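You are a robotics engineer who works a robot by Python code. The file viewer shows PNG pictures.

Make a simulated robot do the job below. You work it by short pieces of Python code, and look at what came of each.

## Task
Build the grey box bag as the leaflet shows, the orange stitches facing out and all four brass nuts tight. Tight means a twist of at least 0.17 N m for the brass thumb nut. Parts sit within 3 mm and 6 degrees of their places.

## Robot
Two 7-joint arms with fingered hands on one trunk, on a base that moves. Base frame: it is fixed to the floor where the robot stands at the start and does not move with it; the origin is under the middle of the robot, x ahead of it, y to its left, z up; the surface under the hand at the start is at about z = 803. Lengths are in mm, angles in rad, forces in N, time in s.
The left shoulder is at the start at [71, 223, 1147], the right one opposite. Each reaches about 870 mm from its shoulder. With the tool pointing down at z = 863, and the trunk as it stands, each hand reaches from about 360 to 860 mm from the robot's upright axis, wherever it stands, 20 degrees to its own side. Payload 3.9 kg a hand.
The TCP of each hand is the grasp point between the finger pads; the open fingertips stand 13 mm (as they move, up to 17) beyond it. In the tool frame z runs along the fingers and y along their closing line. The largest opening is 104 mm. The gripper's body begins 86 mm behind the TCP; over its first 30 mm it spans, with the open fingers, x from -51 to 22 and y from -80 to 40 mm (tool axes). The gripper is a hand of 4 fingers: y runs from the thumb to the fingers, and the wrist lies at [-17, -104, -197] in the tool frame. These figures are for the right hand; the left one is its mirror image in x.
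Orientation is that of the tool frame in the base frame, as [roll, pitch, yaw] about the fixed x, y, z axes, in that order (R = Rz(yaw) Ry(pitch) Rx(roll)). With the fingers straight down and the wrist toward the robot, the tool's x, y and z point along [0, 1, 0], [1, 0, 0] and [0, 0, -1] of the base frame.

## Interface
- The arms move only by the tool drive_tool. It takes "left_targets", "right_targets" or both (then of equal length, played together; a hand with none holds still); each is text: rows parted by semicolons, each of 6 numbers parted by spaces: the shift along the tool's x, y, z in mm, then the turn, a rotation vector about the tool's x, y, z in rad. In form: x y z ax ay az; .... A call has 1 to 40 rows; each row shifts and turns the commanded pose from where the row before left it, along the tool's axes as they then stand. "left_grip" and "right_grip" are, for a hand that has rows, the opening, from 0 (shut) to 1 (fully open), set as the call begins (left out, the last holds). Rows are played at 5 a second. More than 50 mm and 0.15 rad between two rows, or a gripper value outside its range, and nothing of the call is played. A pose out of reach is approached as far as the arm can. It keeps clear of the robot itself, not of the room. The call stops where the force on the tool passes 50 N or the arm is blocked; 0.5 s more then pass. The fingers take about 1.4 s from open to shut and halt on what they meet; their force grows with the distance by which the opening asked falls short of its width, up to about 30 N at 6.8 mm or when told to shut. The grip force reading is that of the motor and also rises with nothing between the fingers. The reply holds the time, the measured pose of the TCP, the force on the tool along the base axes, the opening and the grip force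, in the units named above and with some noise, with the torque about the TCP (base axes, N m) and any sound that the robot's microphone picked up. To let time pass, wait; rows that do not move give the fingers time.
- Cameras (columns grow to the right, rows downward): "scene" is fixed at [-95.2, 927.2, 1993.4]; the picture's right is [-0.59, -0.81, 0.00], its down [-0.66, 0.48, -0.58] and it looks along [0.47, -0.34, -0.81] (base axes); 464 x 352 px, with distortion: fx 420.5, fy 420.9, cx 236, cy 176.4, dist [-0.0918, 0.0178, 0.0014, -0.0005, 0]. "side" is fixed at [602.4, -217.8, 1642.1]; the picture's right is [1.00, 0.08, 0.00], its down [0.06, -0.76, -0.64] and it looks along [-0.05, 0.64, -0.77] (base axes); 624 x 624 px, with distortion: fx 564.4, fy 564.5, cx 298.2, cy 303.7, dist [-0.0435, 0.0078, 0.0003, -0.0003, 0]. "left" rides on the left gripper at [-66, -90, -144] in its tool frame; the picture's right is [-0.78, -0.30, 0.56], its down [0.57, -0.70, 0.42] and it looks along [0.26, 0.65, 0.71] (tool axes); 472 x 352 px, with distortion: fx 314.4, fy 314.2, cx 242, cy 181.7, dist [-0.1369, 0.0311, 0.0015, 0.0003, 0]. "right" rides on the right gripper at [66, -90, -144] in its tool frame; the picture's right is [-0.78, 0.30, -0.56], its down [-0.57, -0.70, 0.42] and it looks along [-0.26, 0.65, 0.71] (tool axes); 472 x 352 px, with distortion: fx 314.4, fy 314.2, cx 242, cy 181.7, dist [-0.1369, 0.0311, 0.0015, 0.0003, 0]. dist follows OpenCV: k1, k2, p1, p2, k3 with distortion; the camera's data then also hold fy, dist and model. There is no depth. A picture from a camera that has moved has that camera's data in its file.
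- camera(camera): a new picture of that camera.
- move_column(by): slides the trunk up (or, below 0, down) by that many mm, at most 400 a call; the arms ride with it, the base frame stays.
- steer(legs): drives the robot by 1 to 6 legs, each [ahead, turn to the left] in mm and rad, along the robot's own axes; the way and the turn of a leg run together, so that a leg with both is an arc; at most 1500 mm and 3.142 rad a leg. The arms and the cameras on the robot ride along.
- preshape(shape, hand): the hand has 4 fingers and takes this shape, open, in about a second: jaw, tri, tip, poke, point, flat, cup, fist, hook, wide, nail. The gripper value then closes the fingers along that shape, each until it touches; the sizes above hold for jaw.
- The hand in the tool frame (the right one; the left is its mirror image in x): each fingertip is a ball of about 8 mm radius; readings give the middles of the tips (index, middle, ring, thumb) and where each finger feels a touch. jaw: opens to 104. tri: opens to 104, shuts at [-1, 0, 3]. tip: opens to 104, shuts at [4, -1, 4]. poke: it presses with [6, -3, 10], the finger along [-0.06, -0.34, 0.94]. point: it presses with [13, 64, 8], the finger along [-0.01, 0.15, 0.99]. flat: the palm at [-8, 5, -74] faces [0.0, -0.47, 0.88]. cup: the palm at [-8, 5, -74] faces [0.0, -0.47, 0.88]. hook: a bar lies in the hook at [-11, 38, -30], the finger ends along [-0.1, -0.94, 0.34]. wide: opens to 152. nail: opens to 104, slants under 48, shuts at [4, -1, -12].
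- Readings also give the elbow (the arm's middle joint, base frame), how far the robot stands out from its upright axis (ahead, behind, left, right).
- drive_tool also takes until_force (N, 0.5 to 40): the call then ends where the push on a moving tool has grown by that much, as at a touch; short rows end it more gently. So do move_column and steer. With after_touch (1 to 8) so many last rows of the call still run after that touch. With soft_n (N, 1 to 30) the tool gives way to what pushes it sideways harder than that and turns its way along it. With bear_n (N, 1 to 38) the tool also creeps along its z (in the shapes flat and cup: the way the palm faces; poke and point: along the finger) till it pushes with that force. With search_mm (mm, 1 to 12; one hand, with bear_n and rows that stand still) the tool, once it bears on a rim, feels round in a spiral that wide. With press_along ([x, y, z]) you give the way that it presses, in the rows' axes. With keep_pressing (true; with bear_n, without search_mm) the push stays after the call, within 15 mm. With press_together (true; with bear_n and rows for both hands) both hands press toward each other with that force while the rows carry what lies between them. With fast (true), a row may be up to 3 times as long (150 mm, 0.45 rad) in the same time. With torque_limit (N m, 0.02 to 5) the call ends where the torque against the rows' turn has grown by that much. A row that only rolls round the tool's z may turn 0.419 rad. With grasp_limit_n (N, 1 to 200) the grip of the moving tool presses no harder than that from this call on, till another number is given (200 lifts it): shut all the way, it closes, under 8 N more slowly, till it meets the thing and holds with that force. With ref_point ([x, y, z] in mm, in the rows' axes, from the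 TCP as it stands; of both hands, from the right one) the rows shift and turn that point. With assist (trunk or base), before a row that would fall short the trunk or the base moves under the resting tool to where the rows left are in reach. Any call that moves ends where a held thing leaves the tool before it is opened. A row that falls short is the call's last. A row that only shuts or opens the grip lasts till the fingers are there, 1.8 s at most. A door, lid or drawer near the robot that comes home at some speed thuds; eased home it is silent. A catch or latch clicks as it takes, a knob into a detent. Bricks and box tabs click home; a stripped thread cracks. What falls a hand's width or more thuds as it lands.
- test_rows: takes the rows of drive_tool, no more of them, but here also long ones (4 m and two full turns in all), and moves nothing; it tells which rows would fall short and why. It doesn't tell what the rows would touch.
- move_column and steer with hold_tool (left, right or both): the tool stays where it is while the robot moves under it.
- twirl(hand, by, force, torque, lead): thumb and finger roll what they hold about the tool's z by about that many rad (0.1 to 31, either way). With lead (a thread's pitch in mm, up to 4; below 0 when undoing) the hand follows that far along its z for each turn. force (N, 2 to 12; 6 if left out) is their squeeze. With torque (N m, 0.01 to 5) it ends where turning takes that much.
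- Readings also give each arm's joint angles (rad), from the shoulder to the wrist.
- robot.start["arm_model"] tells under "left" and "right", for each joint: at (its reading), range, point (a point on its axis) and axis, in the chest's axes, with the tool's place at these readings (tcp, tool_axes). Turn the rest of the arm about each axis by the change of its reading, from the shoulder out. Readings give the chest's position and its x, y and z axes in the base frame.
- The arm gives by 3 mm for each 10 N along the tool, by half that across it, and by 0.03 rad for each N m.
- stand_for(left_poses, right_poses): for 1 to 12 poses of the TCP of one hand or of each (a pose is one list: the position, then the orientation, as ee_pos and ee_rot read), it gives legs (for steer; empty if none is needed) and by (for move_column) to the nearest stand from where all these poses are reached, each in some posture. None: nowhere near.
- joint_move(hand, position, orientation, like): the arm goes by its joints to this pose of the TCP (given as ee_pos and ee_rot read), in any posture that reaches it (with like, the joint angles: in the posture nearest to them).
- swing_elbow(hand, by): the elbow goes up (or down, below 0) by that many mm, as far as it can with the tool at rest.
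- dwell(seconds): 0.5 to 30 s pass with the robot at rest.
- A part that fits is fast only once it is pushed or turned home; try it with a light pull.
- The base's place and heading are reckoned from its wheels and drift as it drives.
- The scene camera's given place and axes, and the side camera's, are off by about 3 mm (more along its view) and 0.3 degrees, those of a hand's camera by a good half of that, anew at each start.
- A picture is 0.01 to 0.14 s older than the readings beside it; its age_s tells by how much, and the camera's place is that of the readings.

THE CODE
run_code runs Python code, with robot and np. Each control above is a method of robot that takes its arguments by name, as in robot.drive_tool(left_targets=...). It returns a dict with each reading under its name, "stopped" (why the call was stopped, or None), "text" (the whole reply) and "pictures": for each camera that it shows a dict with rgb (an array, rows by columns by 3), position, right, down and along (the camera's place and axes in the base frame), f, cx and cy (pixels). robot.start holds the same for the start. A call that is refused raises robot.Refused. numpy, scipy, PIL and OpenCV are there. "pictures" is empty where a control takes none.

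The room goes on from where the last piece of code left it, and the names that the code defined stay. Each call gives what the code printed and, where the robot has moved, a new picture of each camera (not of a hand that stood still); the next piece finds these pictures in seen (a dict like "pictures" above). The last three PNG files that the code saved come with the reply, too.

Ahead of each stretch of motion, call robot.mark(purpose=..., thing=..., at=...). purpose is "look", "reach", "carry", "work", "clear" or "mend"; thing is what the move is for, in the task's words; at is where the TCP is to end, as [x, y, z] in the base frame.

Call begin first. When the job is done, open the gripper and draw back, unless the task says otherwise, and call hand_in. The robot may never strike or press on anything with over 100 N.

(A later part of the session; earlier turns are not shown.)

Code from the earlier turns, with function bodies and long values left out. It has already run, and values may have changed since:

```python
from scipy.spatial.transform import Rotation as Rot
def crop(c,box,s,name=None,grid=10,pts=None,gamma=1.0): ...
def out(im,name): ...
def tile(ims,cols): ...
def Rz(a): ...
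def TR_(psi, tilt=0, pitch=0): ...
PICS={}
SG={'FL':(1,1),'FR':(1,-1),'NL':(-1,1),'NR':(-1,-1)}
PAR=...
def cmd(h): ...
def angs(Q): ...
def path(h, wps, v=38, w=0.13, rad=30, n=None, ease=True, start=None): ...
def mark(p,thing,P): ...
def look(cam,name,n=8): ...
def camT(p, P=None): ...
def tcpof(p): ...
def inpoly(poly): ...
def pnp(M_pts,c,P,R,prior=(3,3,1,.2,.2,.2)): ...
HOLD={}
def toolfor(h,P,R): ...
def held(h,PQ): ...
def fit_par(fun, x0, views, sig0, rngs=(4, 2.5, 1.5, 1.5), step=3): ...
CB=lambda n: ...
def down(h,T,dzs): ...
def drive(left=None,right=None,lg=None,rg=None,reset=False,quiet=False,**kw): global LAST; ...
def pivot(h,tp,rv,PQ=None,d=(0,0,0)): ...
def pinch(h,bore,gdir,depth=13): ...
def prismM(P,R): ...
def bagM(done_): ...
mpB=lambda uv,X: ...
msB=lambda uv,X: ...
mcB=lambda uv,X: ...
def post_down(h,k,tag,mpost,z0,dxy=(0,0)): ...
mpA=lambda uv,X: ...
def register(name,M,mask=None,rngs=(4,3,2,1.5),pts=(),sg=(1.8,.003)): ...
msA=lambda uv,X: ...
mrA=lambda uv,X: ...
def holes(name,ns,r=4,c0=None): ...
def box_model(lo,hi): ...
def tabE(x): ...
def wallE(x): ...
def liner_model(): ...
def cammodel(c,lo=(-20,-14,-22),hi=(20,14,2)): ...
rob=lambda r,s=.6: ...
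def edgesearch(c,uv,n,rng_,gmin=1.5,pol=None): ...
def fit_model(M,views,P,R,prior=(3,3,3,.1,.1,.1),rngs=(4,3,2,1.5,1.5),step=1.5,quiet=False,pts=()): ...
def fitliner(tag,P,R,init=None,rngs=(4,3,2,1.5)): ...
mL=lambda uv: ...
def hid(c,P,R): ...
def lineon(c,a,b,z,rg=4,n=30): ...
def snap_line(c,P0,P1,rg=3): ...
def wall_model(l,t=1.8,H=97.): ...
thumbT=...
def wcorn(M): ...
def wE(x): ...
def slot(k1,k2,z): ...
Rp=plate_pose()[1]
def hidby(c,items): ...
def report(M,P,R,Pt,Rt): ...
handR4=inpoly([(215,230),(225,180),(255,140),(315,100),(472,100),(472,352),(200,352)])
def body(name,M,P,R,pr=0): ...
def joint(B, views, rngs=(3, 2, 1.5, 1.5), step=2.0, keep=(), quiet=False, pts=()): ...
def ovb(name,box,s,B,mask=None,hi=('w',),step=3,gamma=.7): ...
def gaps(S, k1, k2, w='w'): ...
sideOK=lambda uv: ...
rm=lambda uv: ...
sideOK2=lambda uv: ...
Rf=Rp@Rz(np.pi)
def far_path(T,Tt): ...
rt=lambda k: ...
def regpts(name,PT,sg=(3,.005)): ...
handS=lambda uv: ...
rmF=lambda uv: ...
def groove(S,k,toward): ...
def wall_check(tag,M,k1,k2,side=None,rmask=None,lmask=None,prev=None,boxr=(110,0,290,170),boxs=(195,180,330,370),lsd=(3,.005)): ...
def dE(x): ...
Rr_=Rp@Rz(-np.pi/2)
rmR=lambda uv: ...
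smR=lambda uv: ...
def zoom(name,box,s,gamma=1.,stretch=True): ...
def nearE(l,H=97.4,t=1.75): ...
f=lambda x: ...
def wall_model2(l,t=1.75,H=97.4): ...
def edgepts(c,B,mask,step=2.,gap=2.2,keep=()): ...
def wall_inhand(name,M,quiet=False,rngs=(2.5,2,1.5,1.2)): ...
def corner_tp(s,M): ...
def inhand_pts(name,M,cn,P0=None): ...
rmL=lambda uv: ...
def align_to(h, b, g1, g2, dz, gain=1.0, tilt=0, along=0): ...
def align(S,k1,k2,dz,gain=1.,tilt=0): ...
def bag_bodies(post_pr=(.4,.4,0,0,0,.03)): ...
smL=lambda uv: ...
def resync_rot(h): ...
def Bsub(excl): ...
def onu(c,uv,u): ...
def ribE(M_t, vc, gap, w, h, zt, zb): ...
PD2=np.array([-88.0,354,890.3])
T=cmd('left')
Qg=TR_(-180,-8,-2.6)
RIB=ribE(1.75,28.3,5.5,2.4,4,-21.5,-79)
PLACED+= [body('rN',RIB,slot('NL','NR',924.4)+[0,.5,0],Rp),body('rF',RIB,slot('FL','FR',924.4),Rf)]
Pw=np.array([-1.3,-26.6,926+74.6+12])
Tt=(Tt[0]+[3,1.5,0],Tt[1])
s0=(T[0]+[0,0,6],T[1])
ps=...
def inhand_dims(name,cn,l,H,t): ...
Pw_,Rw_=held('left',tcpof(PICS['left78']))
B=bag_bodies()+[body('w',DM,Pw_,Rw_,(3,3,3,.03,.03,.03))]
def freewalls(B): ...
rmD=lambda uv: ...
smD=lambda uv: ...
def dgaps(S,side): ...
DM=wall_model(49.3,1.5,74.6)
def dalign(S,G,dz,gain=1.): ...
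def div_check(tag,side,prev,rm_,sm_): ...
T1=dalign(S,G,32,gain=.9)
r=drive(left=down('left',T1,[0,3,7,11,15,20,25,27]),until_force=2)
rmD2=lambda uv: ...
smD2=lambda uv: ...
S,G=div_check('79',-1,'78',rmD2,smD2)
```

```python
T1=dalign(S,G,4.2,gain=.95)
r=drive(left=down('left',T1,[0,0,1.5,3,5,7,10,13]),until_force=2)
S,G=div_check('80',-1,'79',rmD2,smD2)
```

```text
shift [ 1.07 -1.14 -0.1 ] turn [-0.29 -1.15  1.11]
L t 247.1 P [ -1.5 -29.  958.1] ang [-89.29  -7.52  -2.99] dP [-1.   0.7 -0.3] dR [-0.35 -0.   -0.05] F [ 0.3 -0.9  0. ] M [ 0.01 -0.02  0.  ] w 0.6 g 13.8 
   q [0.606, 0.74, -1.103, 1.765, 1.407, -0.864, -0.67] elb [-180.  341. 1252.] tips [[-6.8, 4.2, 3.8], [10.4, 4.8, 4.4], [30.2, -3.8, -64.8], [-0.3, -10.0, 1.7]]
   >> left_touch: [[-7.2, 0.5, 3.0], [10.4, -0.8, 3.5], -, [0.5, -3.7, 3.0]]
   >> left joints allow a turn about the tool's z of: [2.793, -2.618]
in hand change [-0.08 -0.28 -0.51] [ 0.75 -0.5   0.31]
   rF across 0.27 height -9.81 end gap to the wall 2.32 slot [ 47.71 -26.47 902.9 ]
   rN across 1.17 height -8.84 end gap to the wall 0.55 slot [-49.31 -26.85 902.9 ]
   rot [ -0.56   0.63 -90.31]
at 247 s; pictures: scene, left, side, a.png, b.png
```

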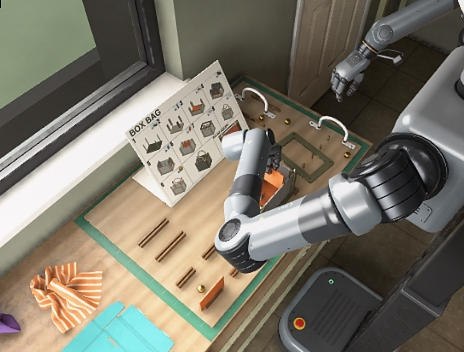

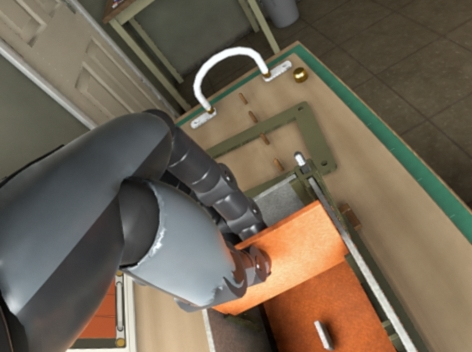

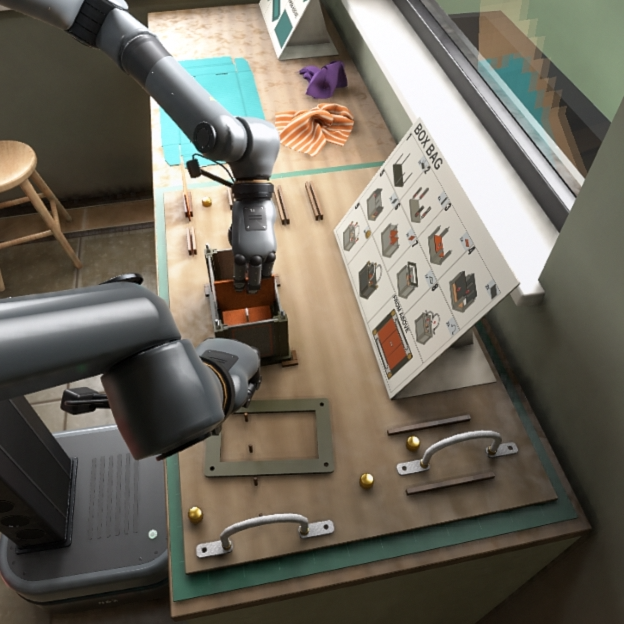

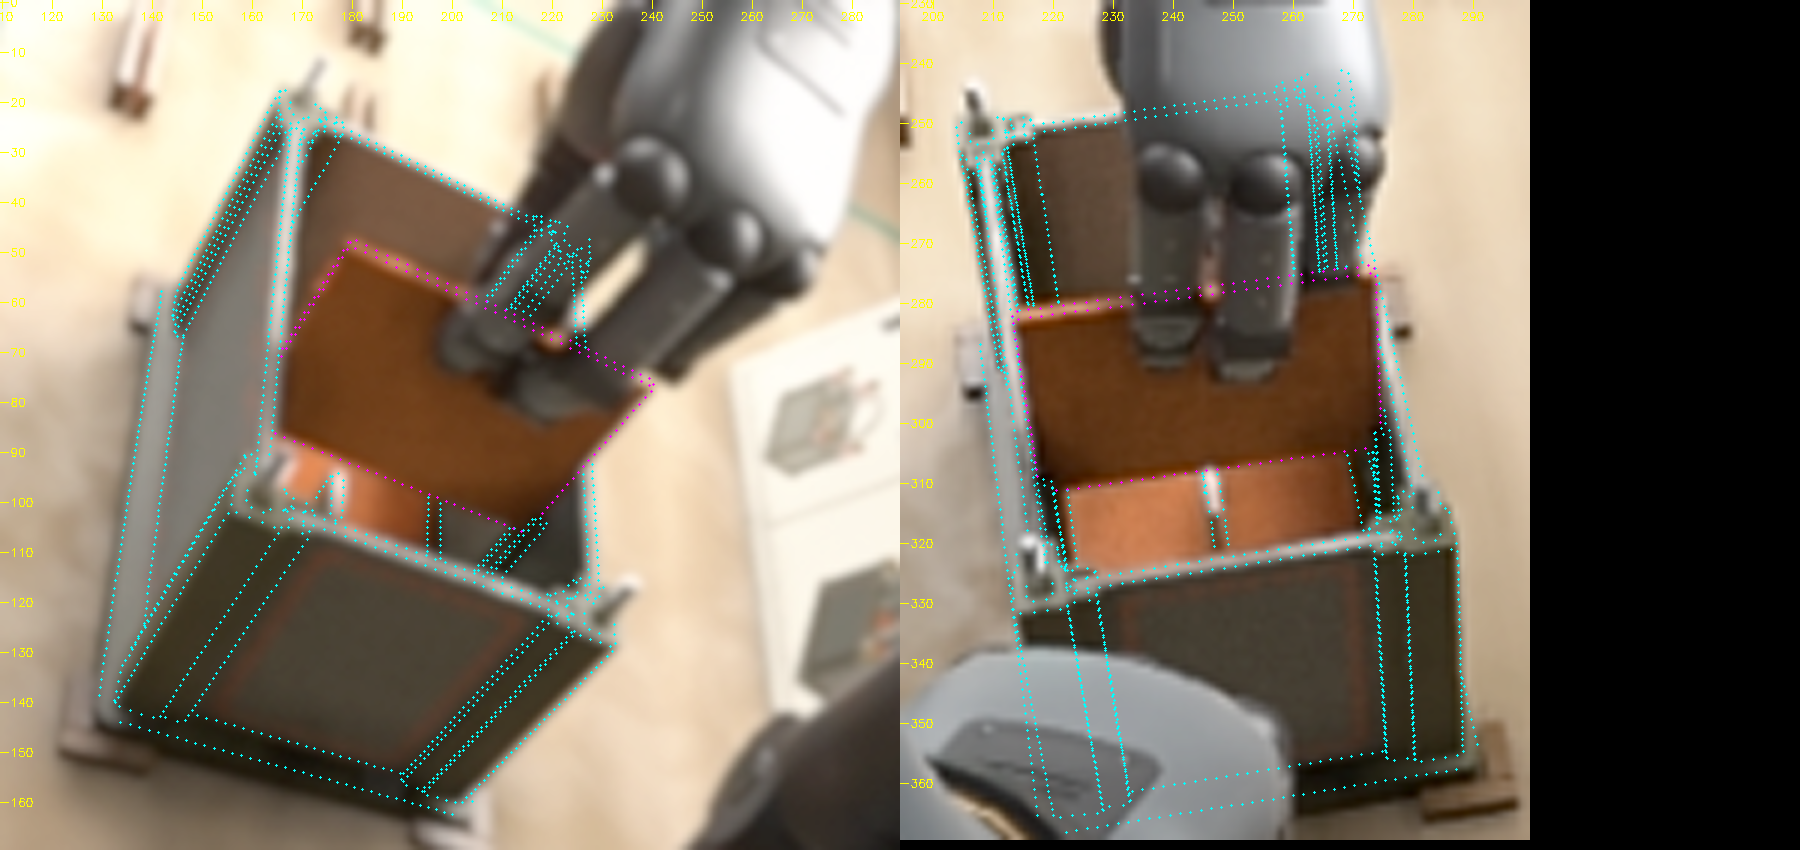

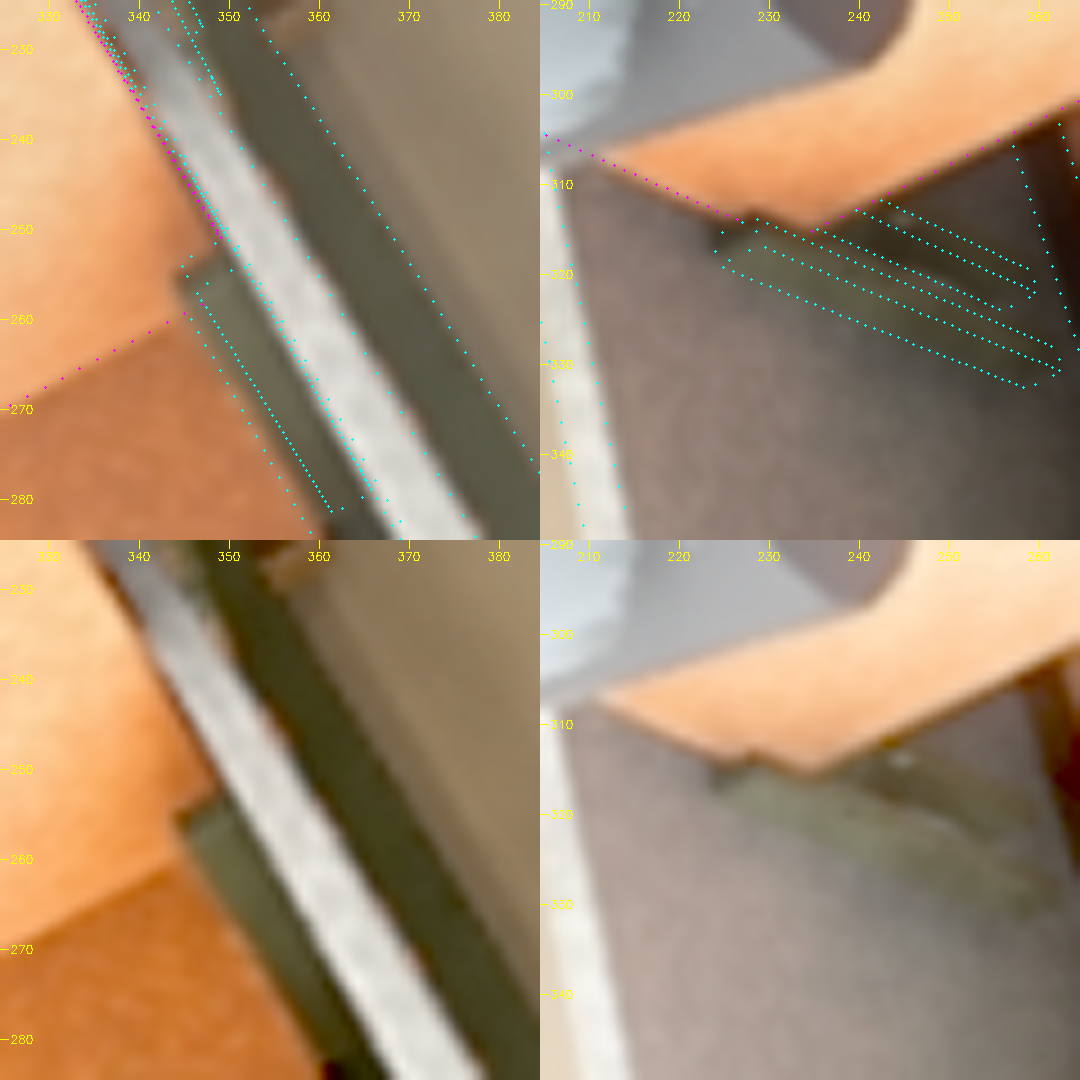

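```python
T=cmd('left');T1=pivot('left',HOLD['left'][0],(-.3,-.4,.3),T,(.2,0,0))
ps=down('left',T1,[5,15,28,40,50,56,60,62,64,66,68,70])
r=drive(left=ps,until_force=3.5)
for cam in('left','right','side'):look(cam,cam+'81',6)
for cam in('left','right'):PAR['n:'+cam+'81']=PAR['n:'+cam+'80'].copy()
print(held('left',tcpof(PICS['left81']))[0])
out(crop(CB('left81'),(130,60,472,352),4,gamma=.7),'a.png');out(tile([crop(CB('right81'),(110,0,290,170),5,gamma=.7),crop(CB('side81'),(195,230,300,370),6,gamma=.7)],2),'b.png')
```

```text
L t 250.9 P [ -0.8 -29.7 894.8] ang [-88.86  -7.23  -3.33] dP [-0.7  0.   0. ] dR [-0.39  0.1   0.09] F [-0.1 -0.3  0.2] M [-0.01 -0.01 -0.05] w 0.0 g 14.0 
   q [0.579, 0.641, -1.15, 1.573, 1.431, -0.785, -0.808] elb [-183.  317. 1232.] tips [[-7.3, 5.4, 2.4], [10.4, 4.8, 4.4], [30.2, -3.8, -64.8], [0.0, -10.2, 2.5]]
   >> left_touch: [[-6.9, 0.0, 2.9], [10.9, -0.3, 3.4], -, [-0.1, -4.3, 3.6]]
   >> left joints allow a turn about the tool's z of: [2.618, -2.269]
   >> stopped in row 11 (left hand): the force on the tool changed by as much as was asked; the commanded pose now lies on the row's line, as far along as the tool got
[  0.2  -26.33 907.69]
at 251 s; pictures: scene, left, side, a.png, b.png
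```

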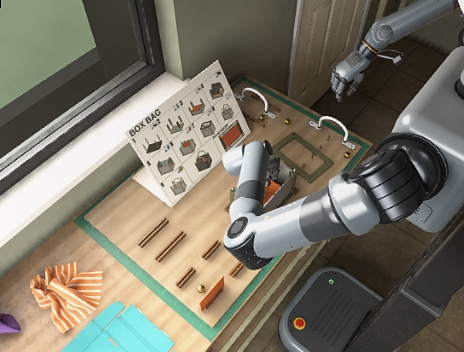

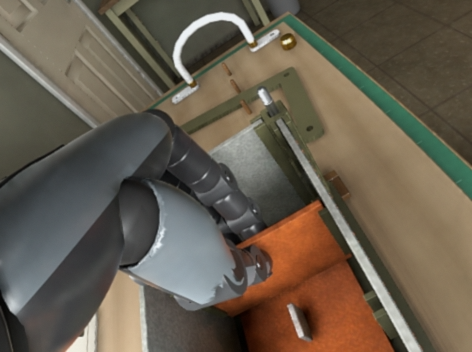

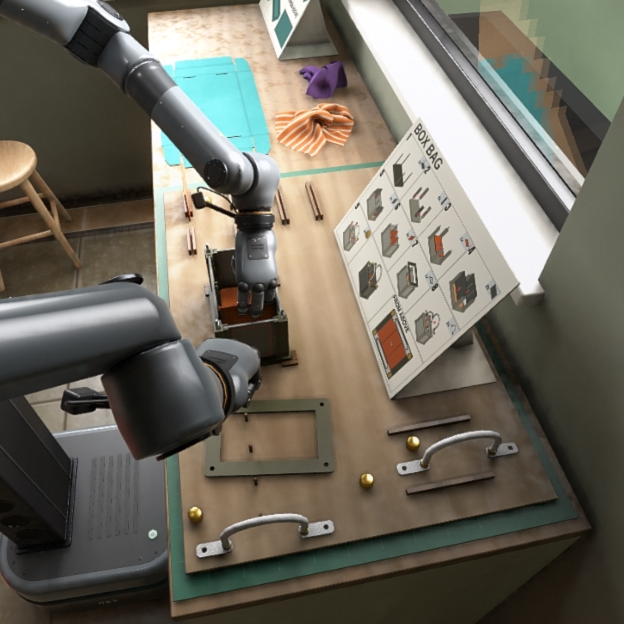

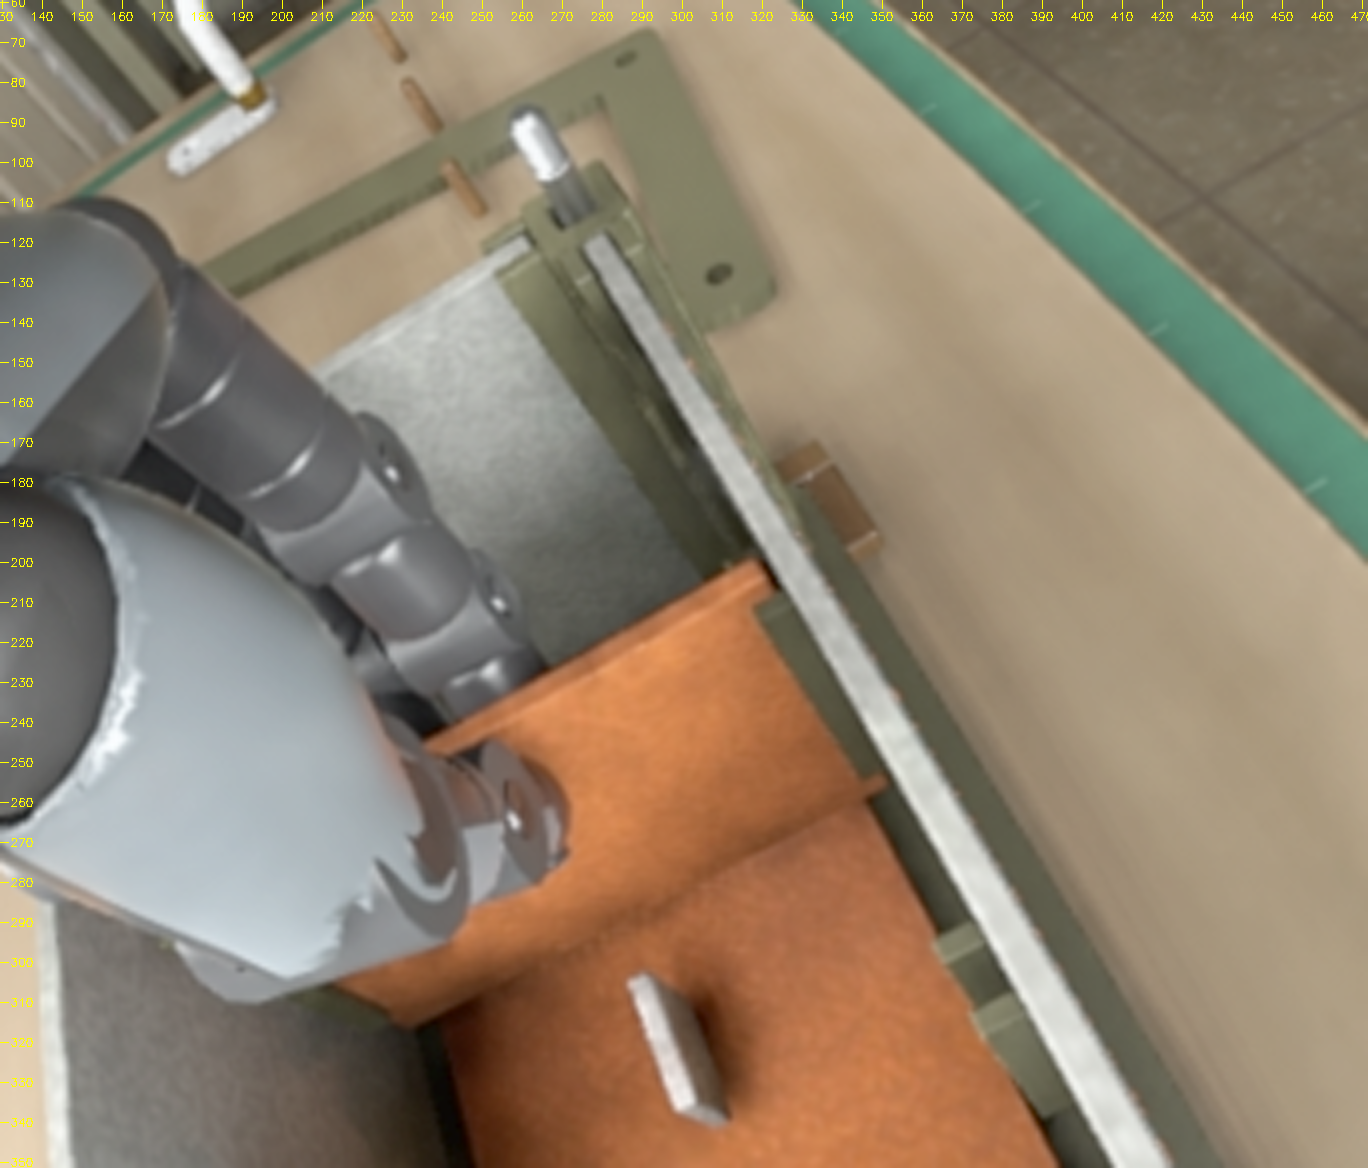

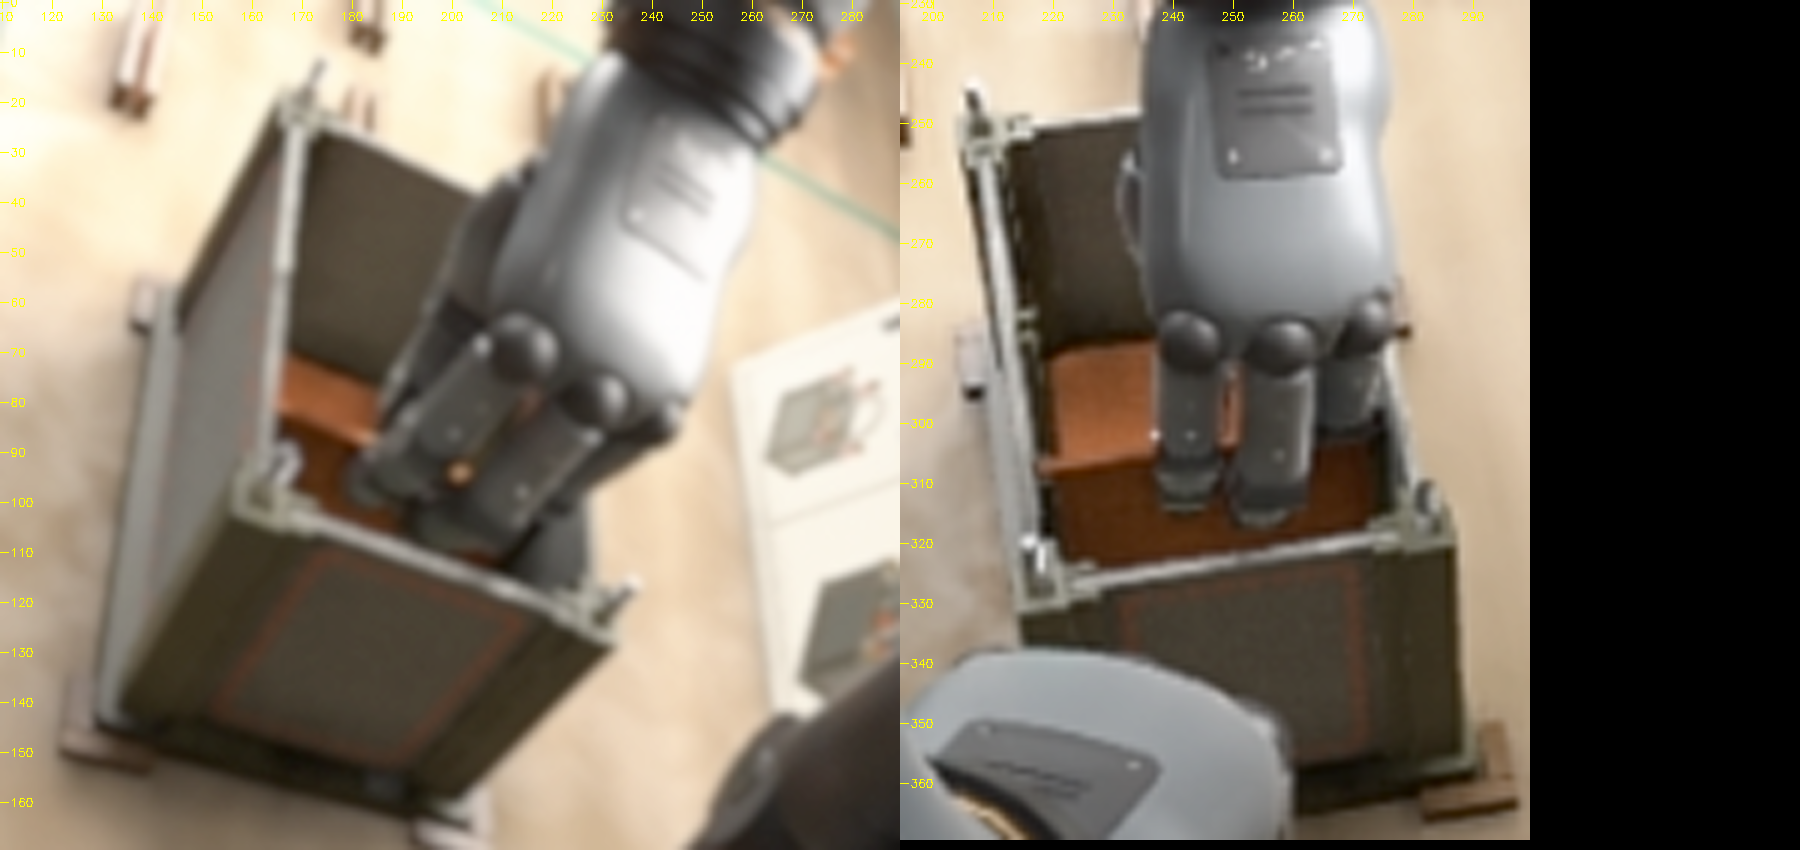

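```python
PLACED.append(body('dR',DM,np.array([-1.3,-26.7,905.8]),Rr_))
T=cmd('left')
mark('clear','orange divider',T[0]+[0,0,80])
r=drive(left=[T],lg=.22,quiet=True)
Tg=(np.array([-85,355,879.5]),TR_(-180,-8,-2.6))
ps=path('left',[(T[0]+[0,0,88],T[1]),(np.array([-35,150,982.]),TR_(-130,-8,-2.6)),(np.r_[Tg[0][:2]+[4,-12],945],TR_(-176,-8,-2.6)),(Tg[0]+[0,0,35],Tg[1]),Tg],v=42,rad=[18,60,25,15,10])
for p in ps:print(p[0].round(0),angs(p[1])[0].round(0),end='; ')
mark('reach','orange divider',Tg[0])
r=drive(left=ps,lg=.26)
for cam in('left','right','side'):look(cam,cam+'82',6)
PAR['n:left82']=np.array([-2.5,-1.3,.9,0,0,0]);print(tcpof(PICS['left82'])[0])
B=[body('w',DM,PD2,np.eye(3))]
out(tile([ovb('left82',(150,100,472,352),3,B),ovb('side82',(160,110,250,240),6,B)],2),'a.png')
out(tile([crop(CB('right82'),(110,0,260,170),6,gamma=.7),crop(CB('side82'),(195,230,300,370),7,gamma=.7)],2),'b.png')
```

```text
[ -0. -30. 910.] -89.0; [ -0. -30. 941.] -89.0; [ -1. -27. 978.] -90.0; [ -6.   1. 983.] -96.0; [-12.  32. 983.] -103.0; [-18.  64. 982.] -110.0; [-24.  95. 982.] -117.0; [-31. 127. 982.] -124.0; [-37. 157. 979.] -131.0; [-44. 188. 975.] -139.0; [-51. 218. 969.] -146.0; [-58. 248. 963.] -153.0; [-65. 278. 958.] -160.0; [-73. 308. 952.] -167.0; [-80. 337. 945.] -174.0; [-84. 353. 917.] -179.0; [-85. 355. 892.] -180.0; [-85. 355. 880.] -180.0; L t 256.6 P [-87.8 356.7 879.3] ang [-179.31   -8.03   -2.7 ] dP [-2.8  1.7 -0.2] dR [0.02 0.13 0.33] F [-0.2  0.5 -0.4] M [-0.   -0.01  0.01] w 26.1 g 0.1 
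   q [0.545, 1.058, -1.26, 1.517, 1.44, -1.55, -2.508] elb [-218.  409. 1302.] tips [[-8.9, 21.0, 4.3], [10.9, 20.5, 4.1], [29.7, -7.4, -53.6], [-0.7, -21.7, 3.5]]
   >> left joints allow a turn about the tool's z of: [1.745, -2.094]
[-89.47 355.   880.01]
at 257 s; pictures: scene, left, side, a.png, b.png
```

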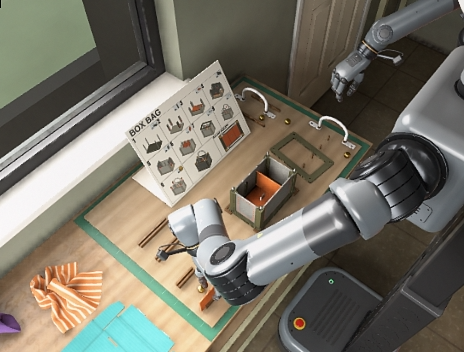

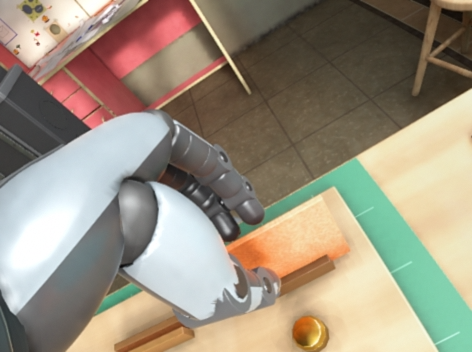

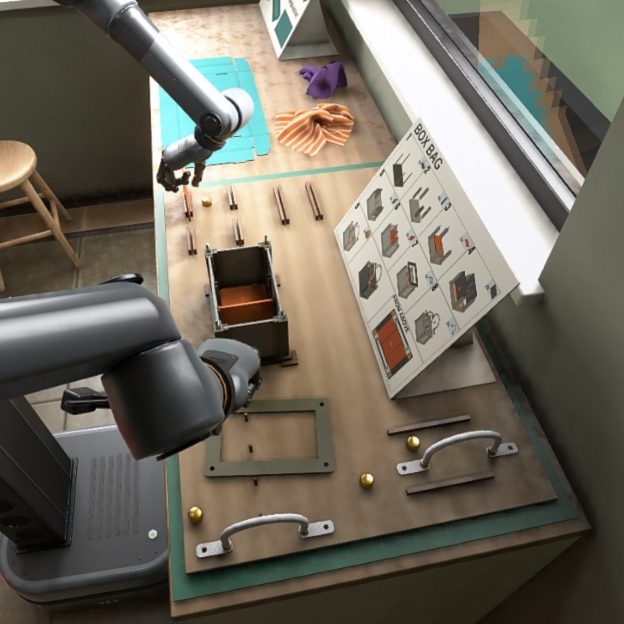

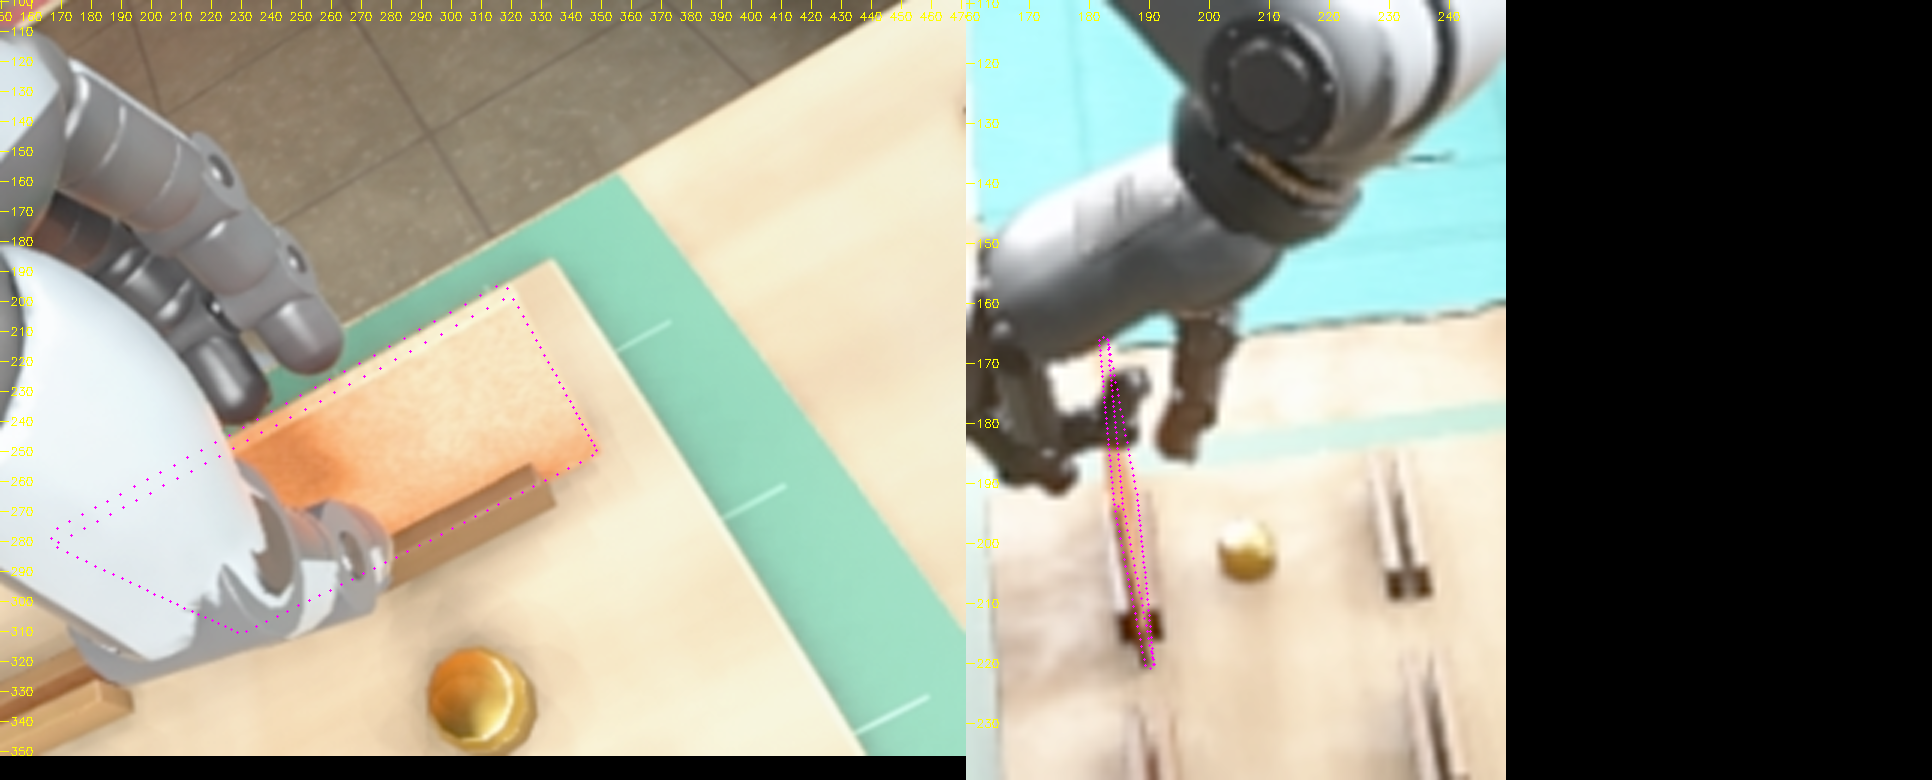

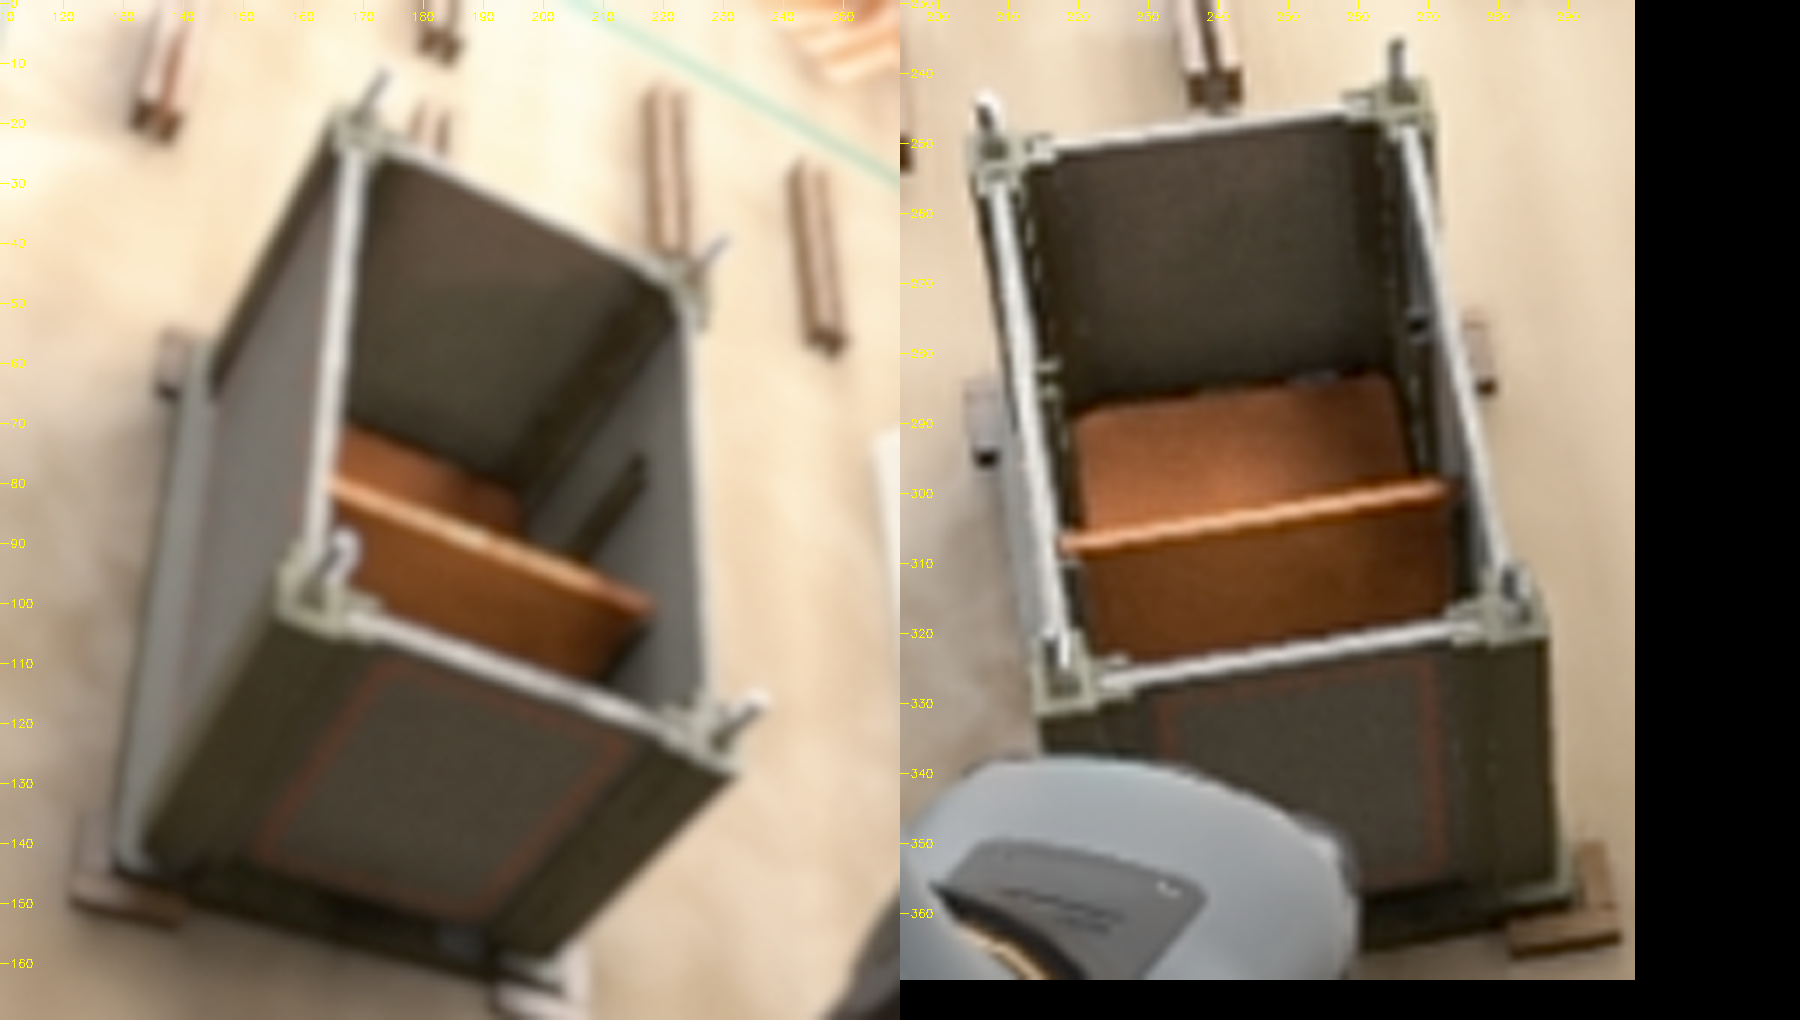

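```python
import inspect
print(HOLD); print(cmd('left'))
```

```text
{'right': (array([ 3.46, -5.38, -6.01]), array([[-0.97,  0.26,  0.02],
       [ 0.26,  0.97,  0.01],
       [-0.01,  0.01, -1.  ]])), 'left': (array([  0.97,  -4.85, -11.56]), array([[-0.01,  0.99, -0.11],
       [ 1.  ,  0.02,  0.06],
       [ 0.06, -0.11, -0.99]]))}
(array([-85. , 355. , 879.5]), array([[ 0.  , -1.  , -0.05],
       [-0.99, -0.01,  0.14],
       [-0.14,  0.04, -0.99]]))
at 257 s; pictures: none, as the robot has not moved
```

```python
print(Rr_, Rf)
mark('reach','second divider',cmd('left')[0])
r=drive(left=[cmd('left')],lg=0,grasp_limit_n=14)
Qg=TR_(-180,-8,-2.6)
print(HOLD['left'][1], Qg.T@Rz(np.pi))
look('left','left83',6)
out(zoom('left83',(150,130,420,352),4,.7),'a.png')
```

```text
[[ 0.  1.  0.]
 [-1.  0.  0.]
 [ 0.  0.  1.]] [[-1.  0.  0.]
 [-0. -1.  0.]
 [ 0.  0.  1.]]
L t 258.1 P [-87.9 356.9 879.5] ang [-179.31   -8.03   -2.7 ] dP [-2.9  1.9  0. ] dR [0.02 0.13 0.33] F [-0.6 -0.3  0.2] M [-0.02  0.03 -0.01] w 0.0 g 14.2 
   q [0.545, 1.059, -1.26, 1.52, 1.44, -1.55, -2.508] elb [-221.  407. 1300.] tips [[-6.7, 7.8, 3.3], [10.8, 7.2, 4.0], [30.2, -6.0, -55.8], [-0.3, -9.5, 3.0]]
   >> left_mean force: [-0.16, -0.09, 0.02]
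   >> left_touch: [[-7.0, 1.1, 3.9], [10.6, 0.8, 3.7], -, [-0.5, -2.8, 2.9]]
   >> right_mean force: [-0.11, -0.04, 0.03]
   >> left joints allow a turn about the tool's z of: [1.745, -2.094]
[[-0.01  0.99 -0.11]
 [ 1.    0.02  0.06]
 [ 0.06 -0.11 -0.99]] [[-0.    0.99 -0.14]
 [ 1.    0.01  0.04]
 [ 0.05 -0.14 -0.99]]
at 258 s; pictures: scene, left, side, a.png
```

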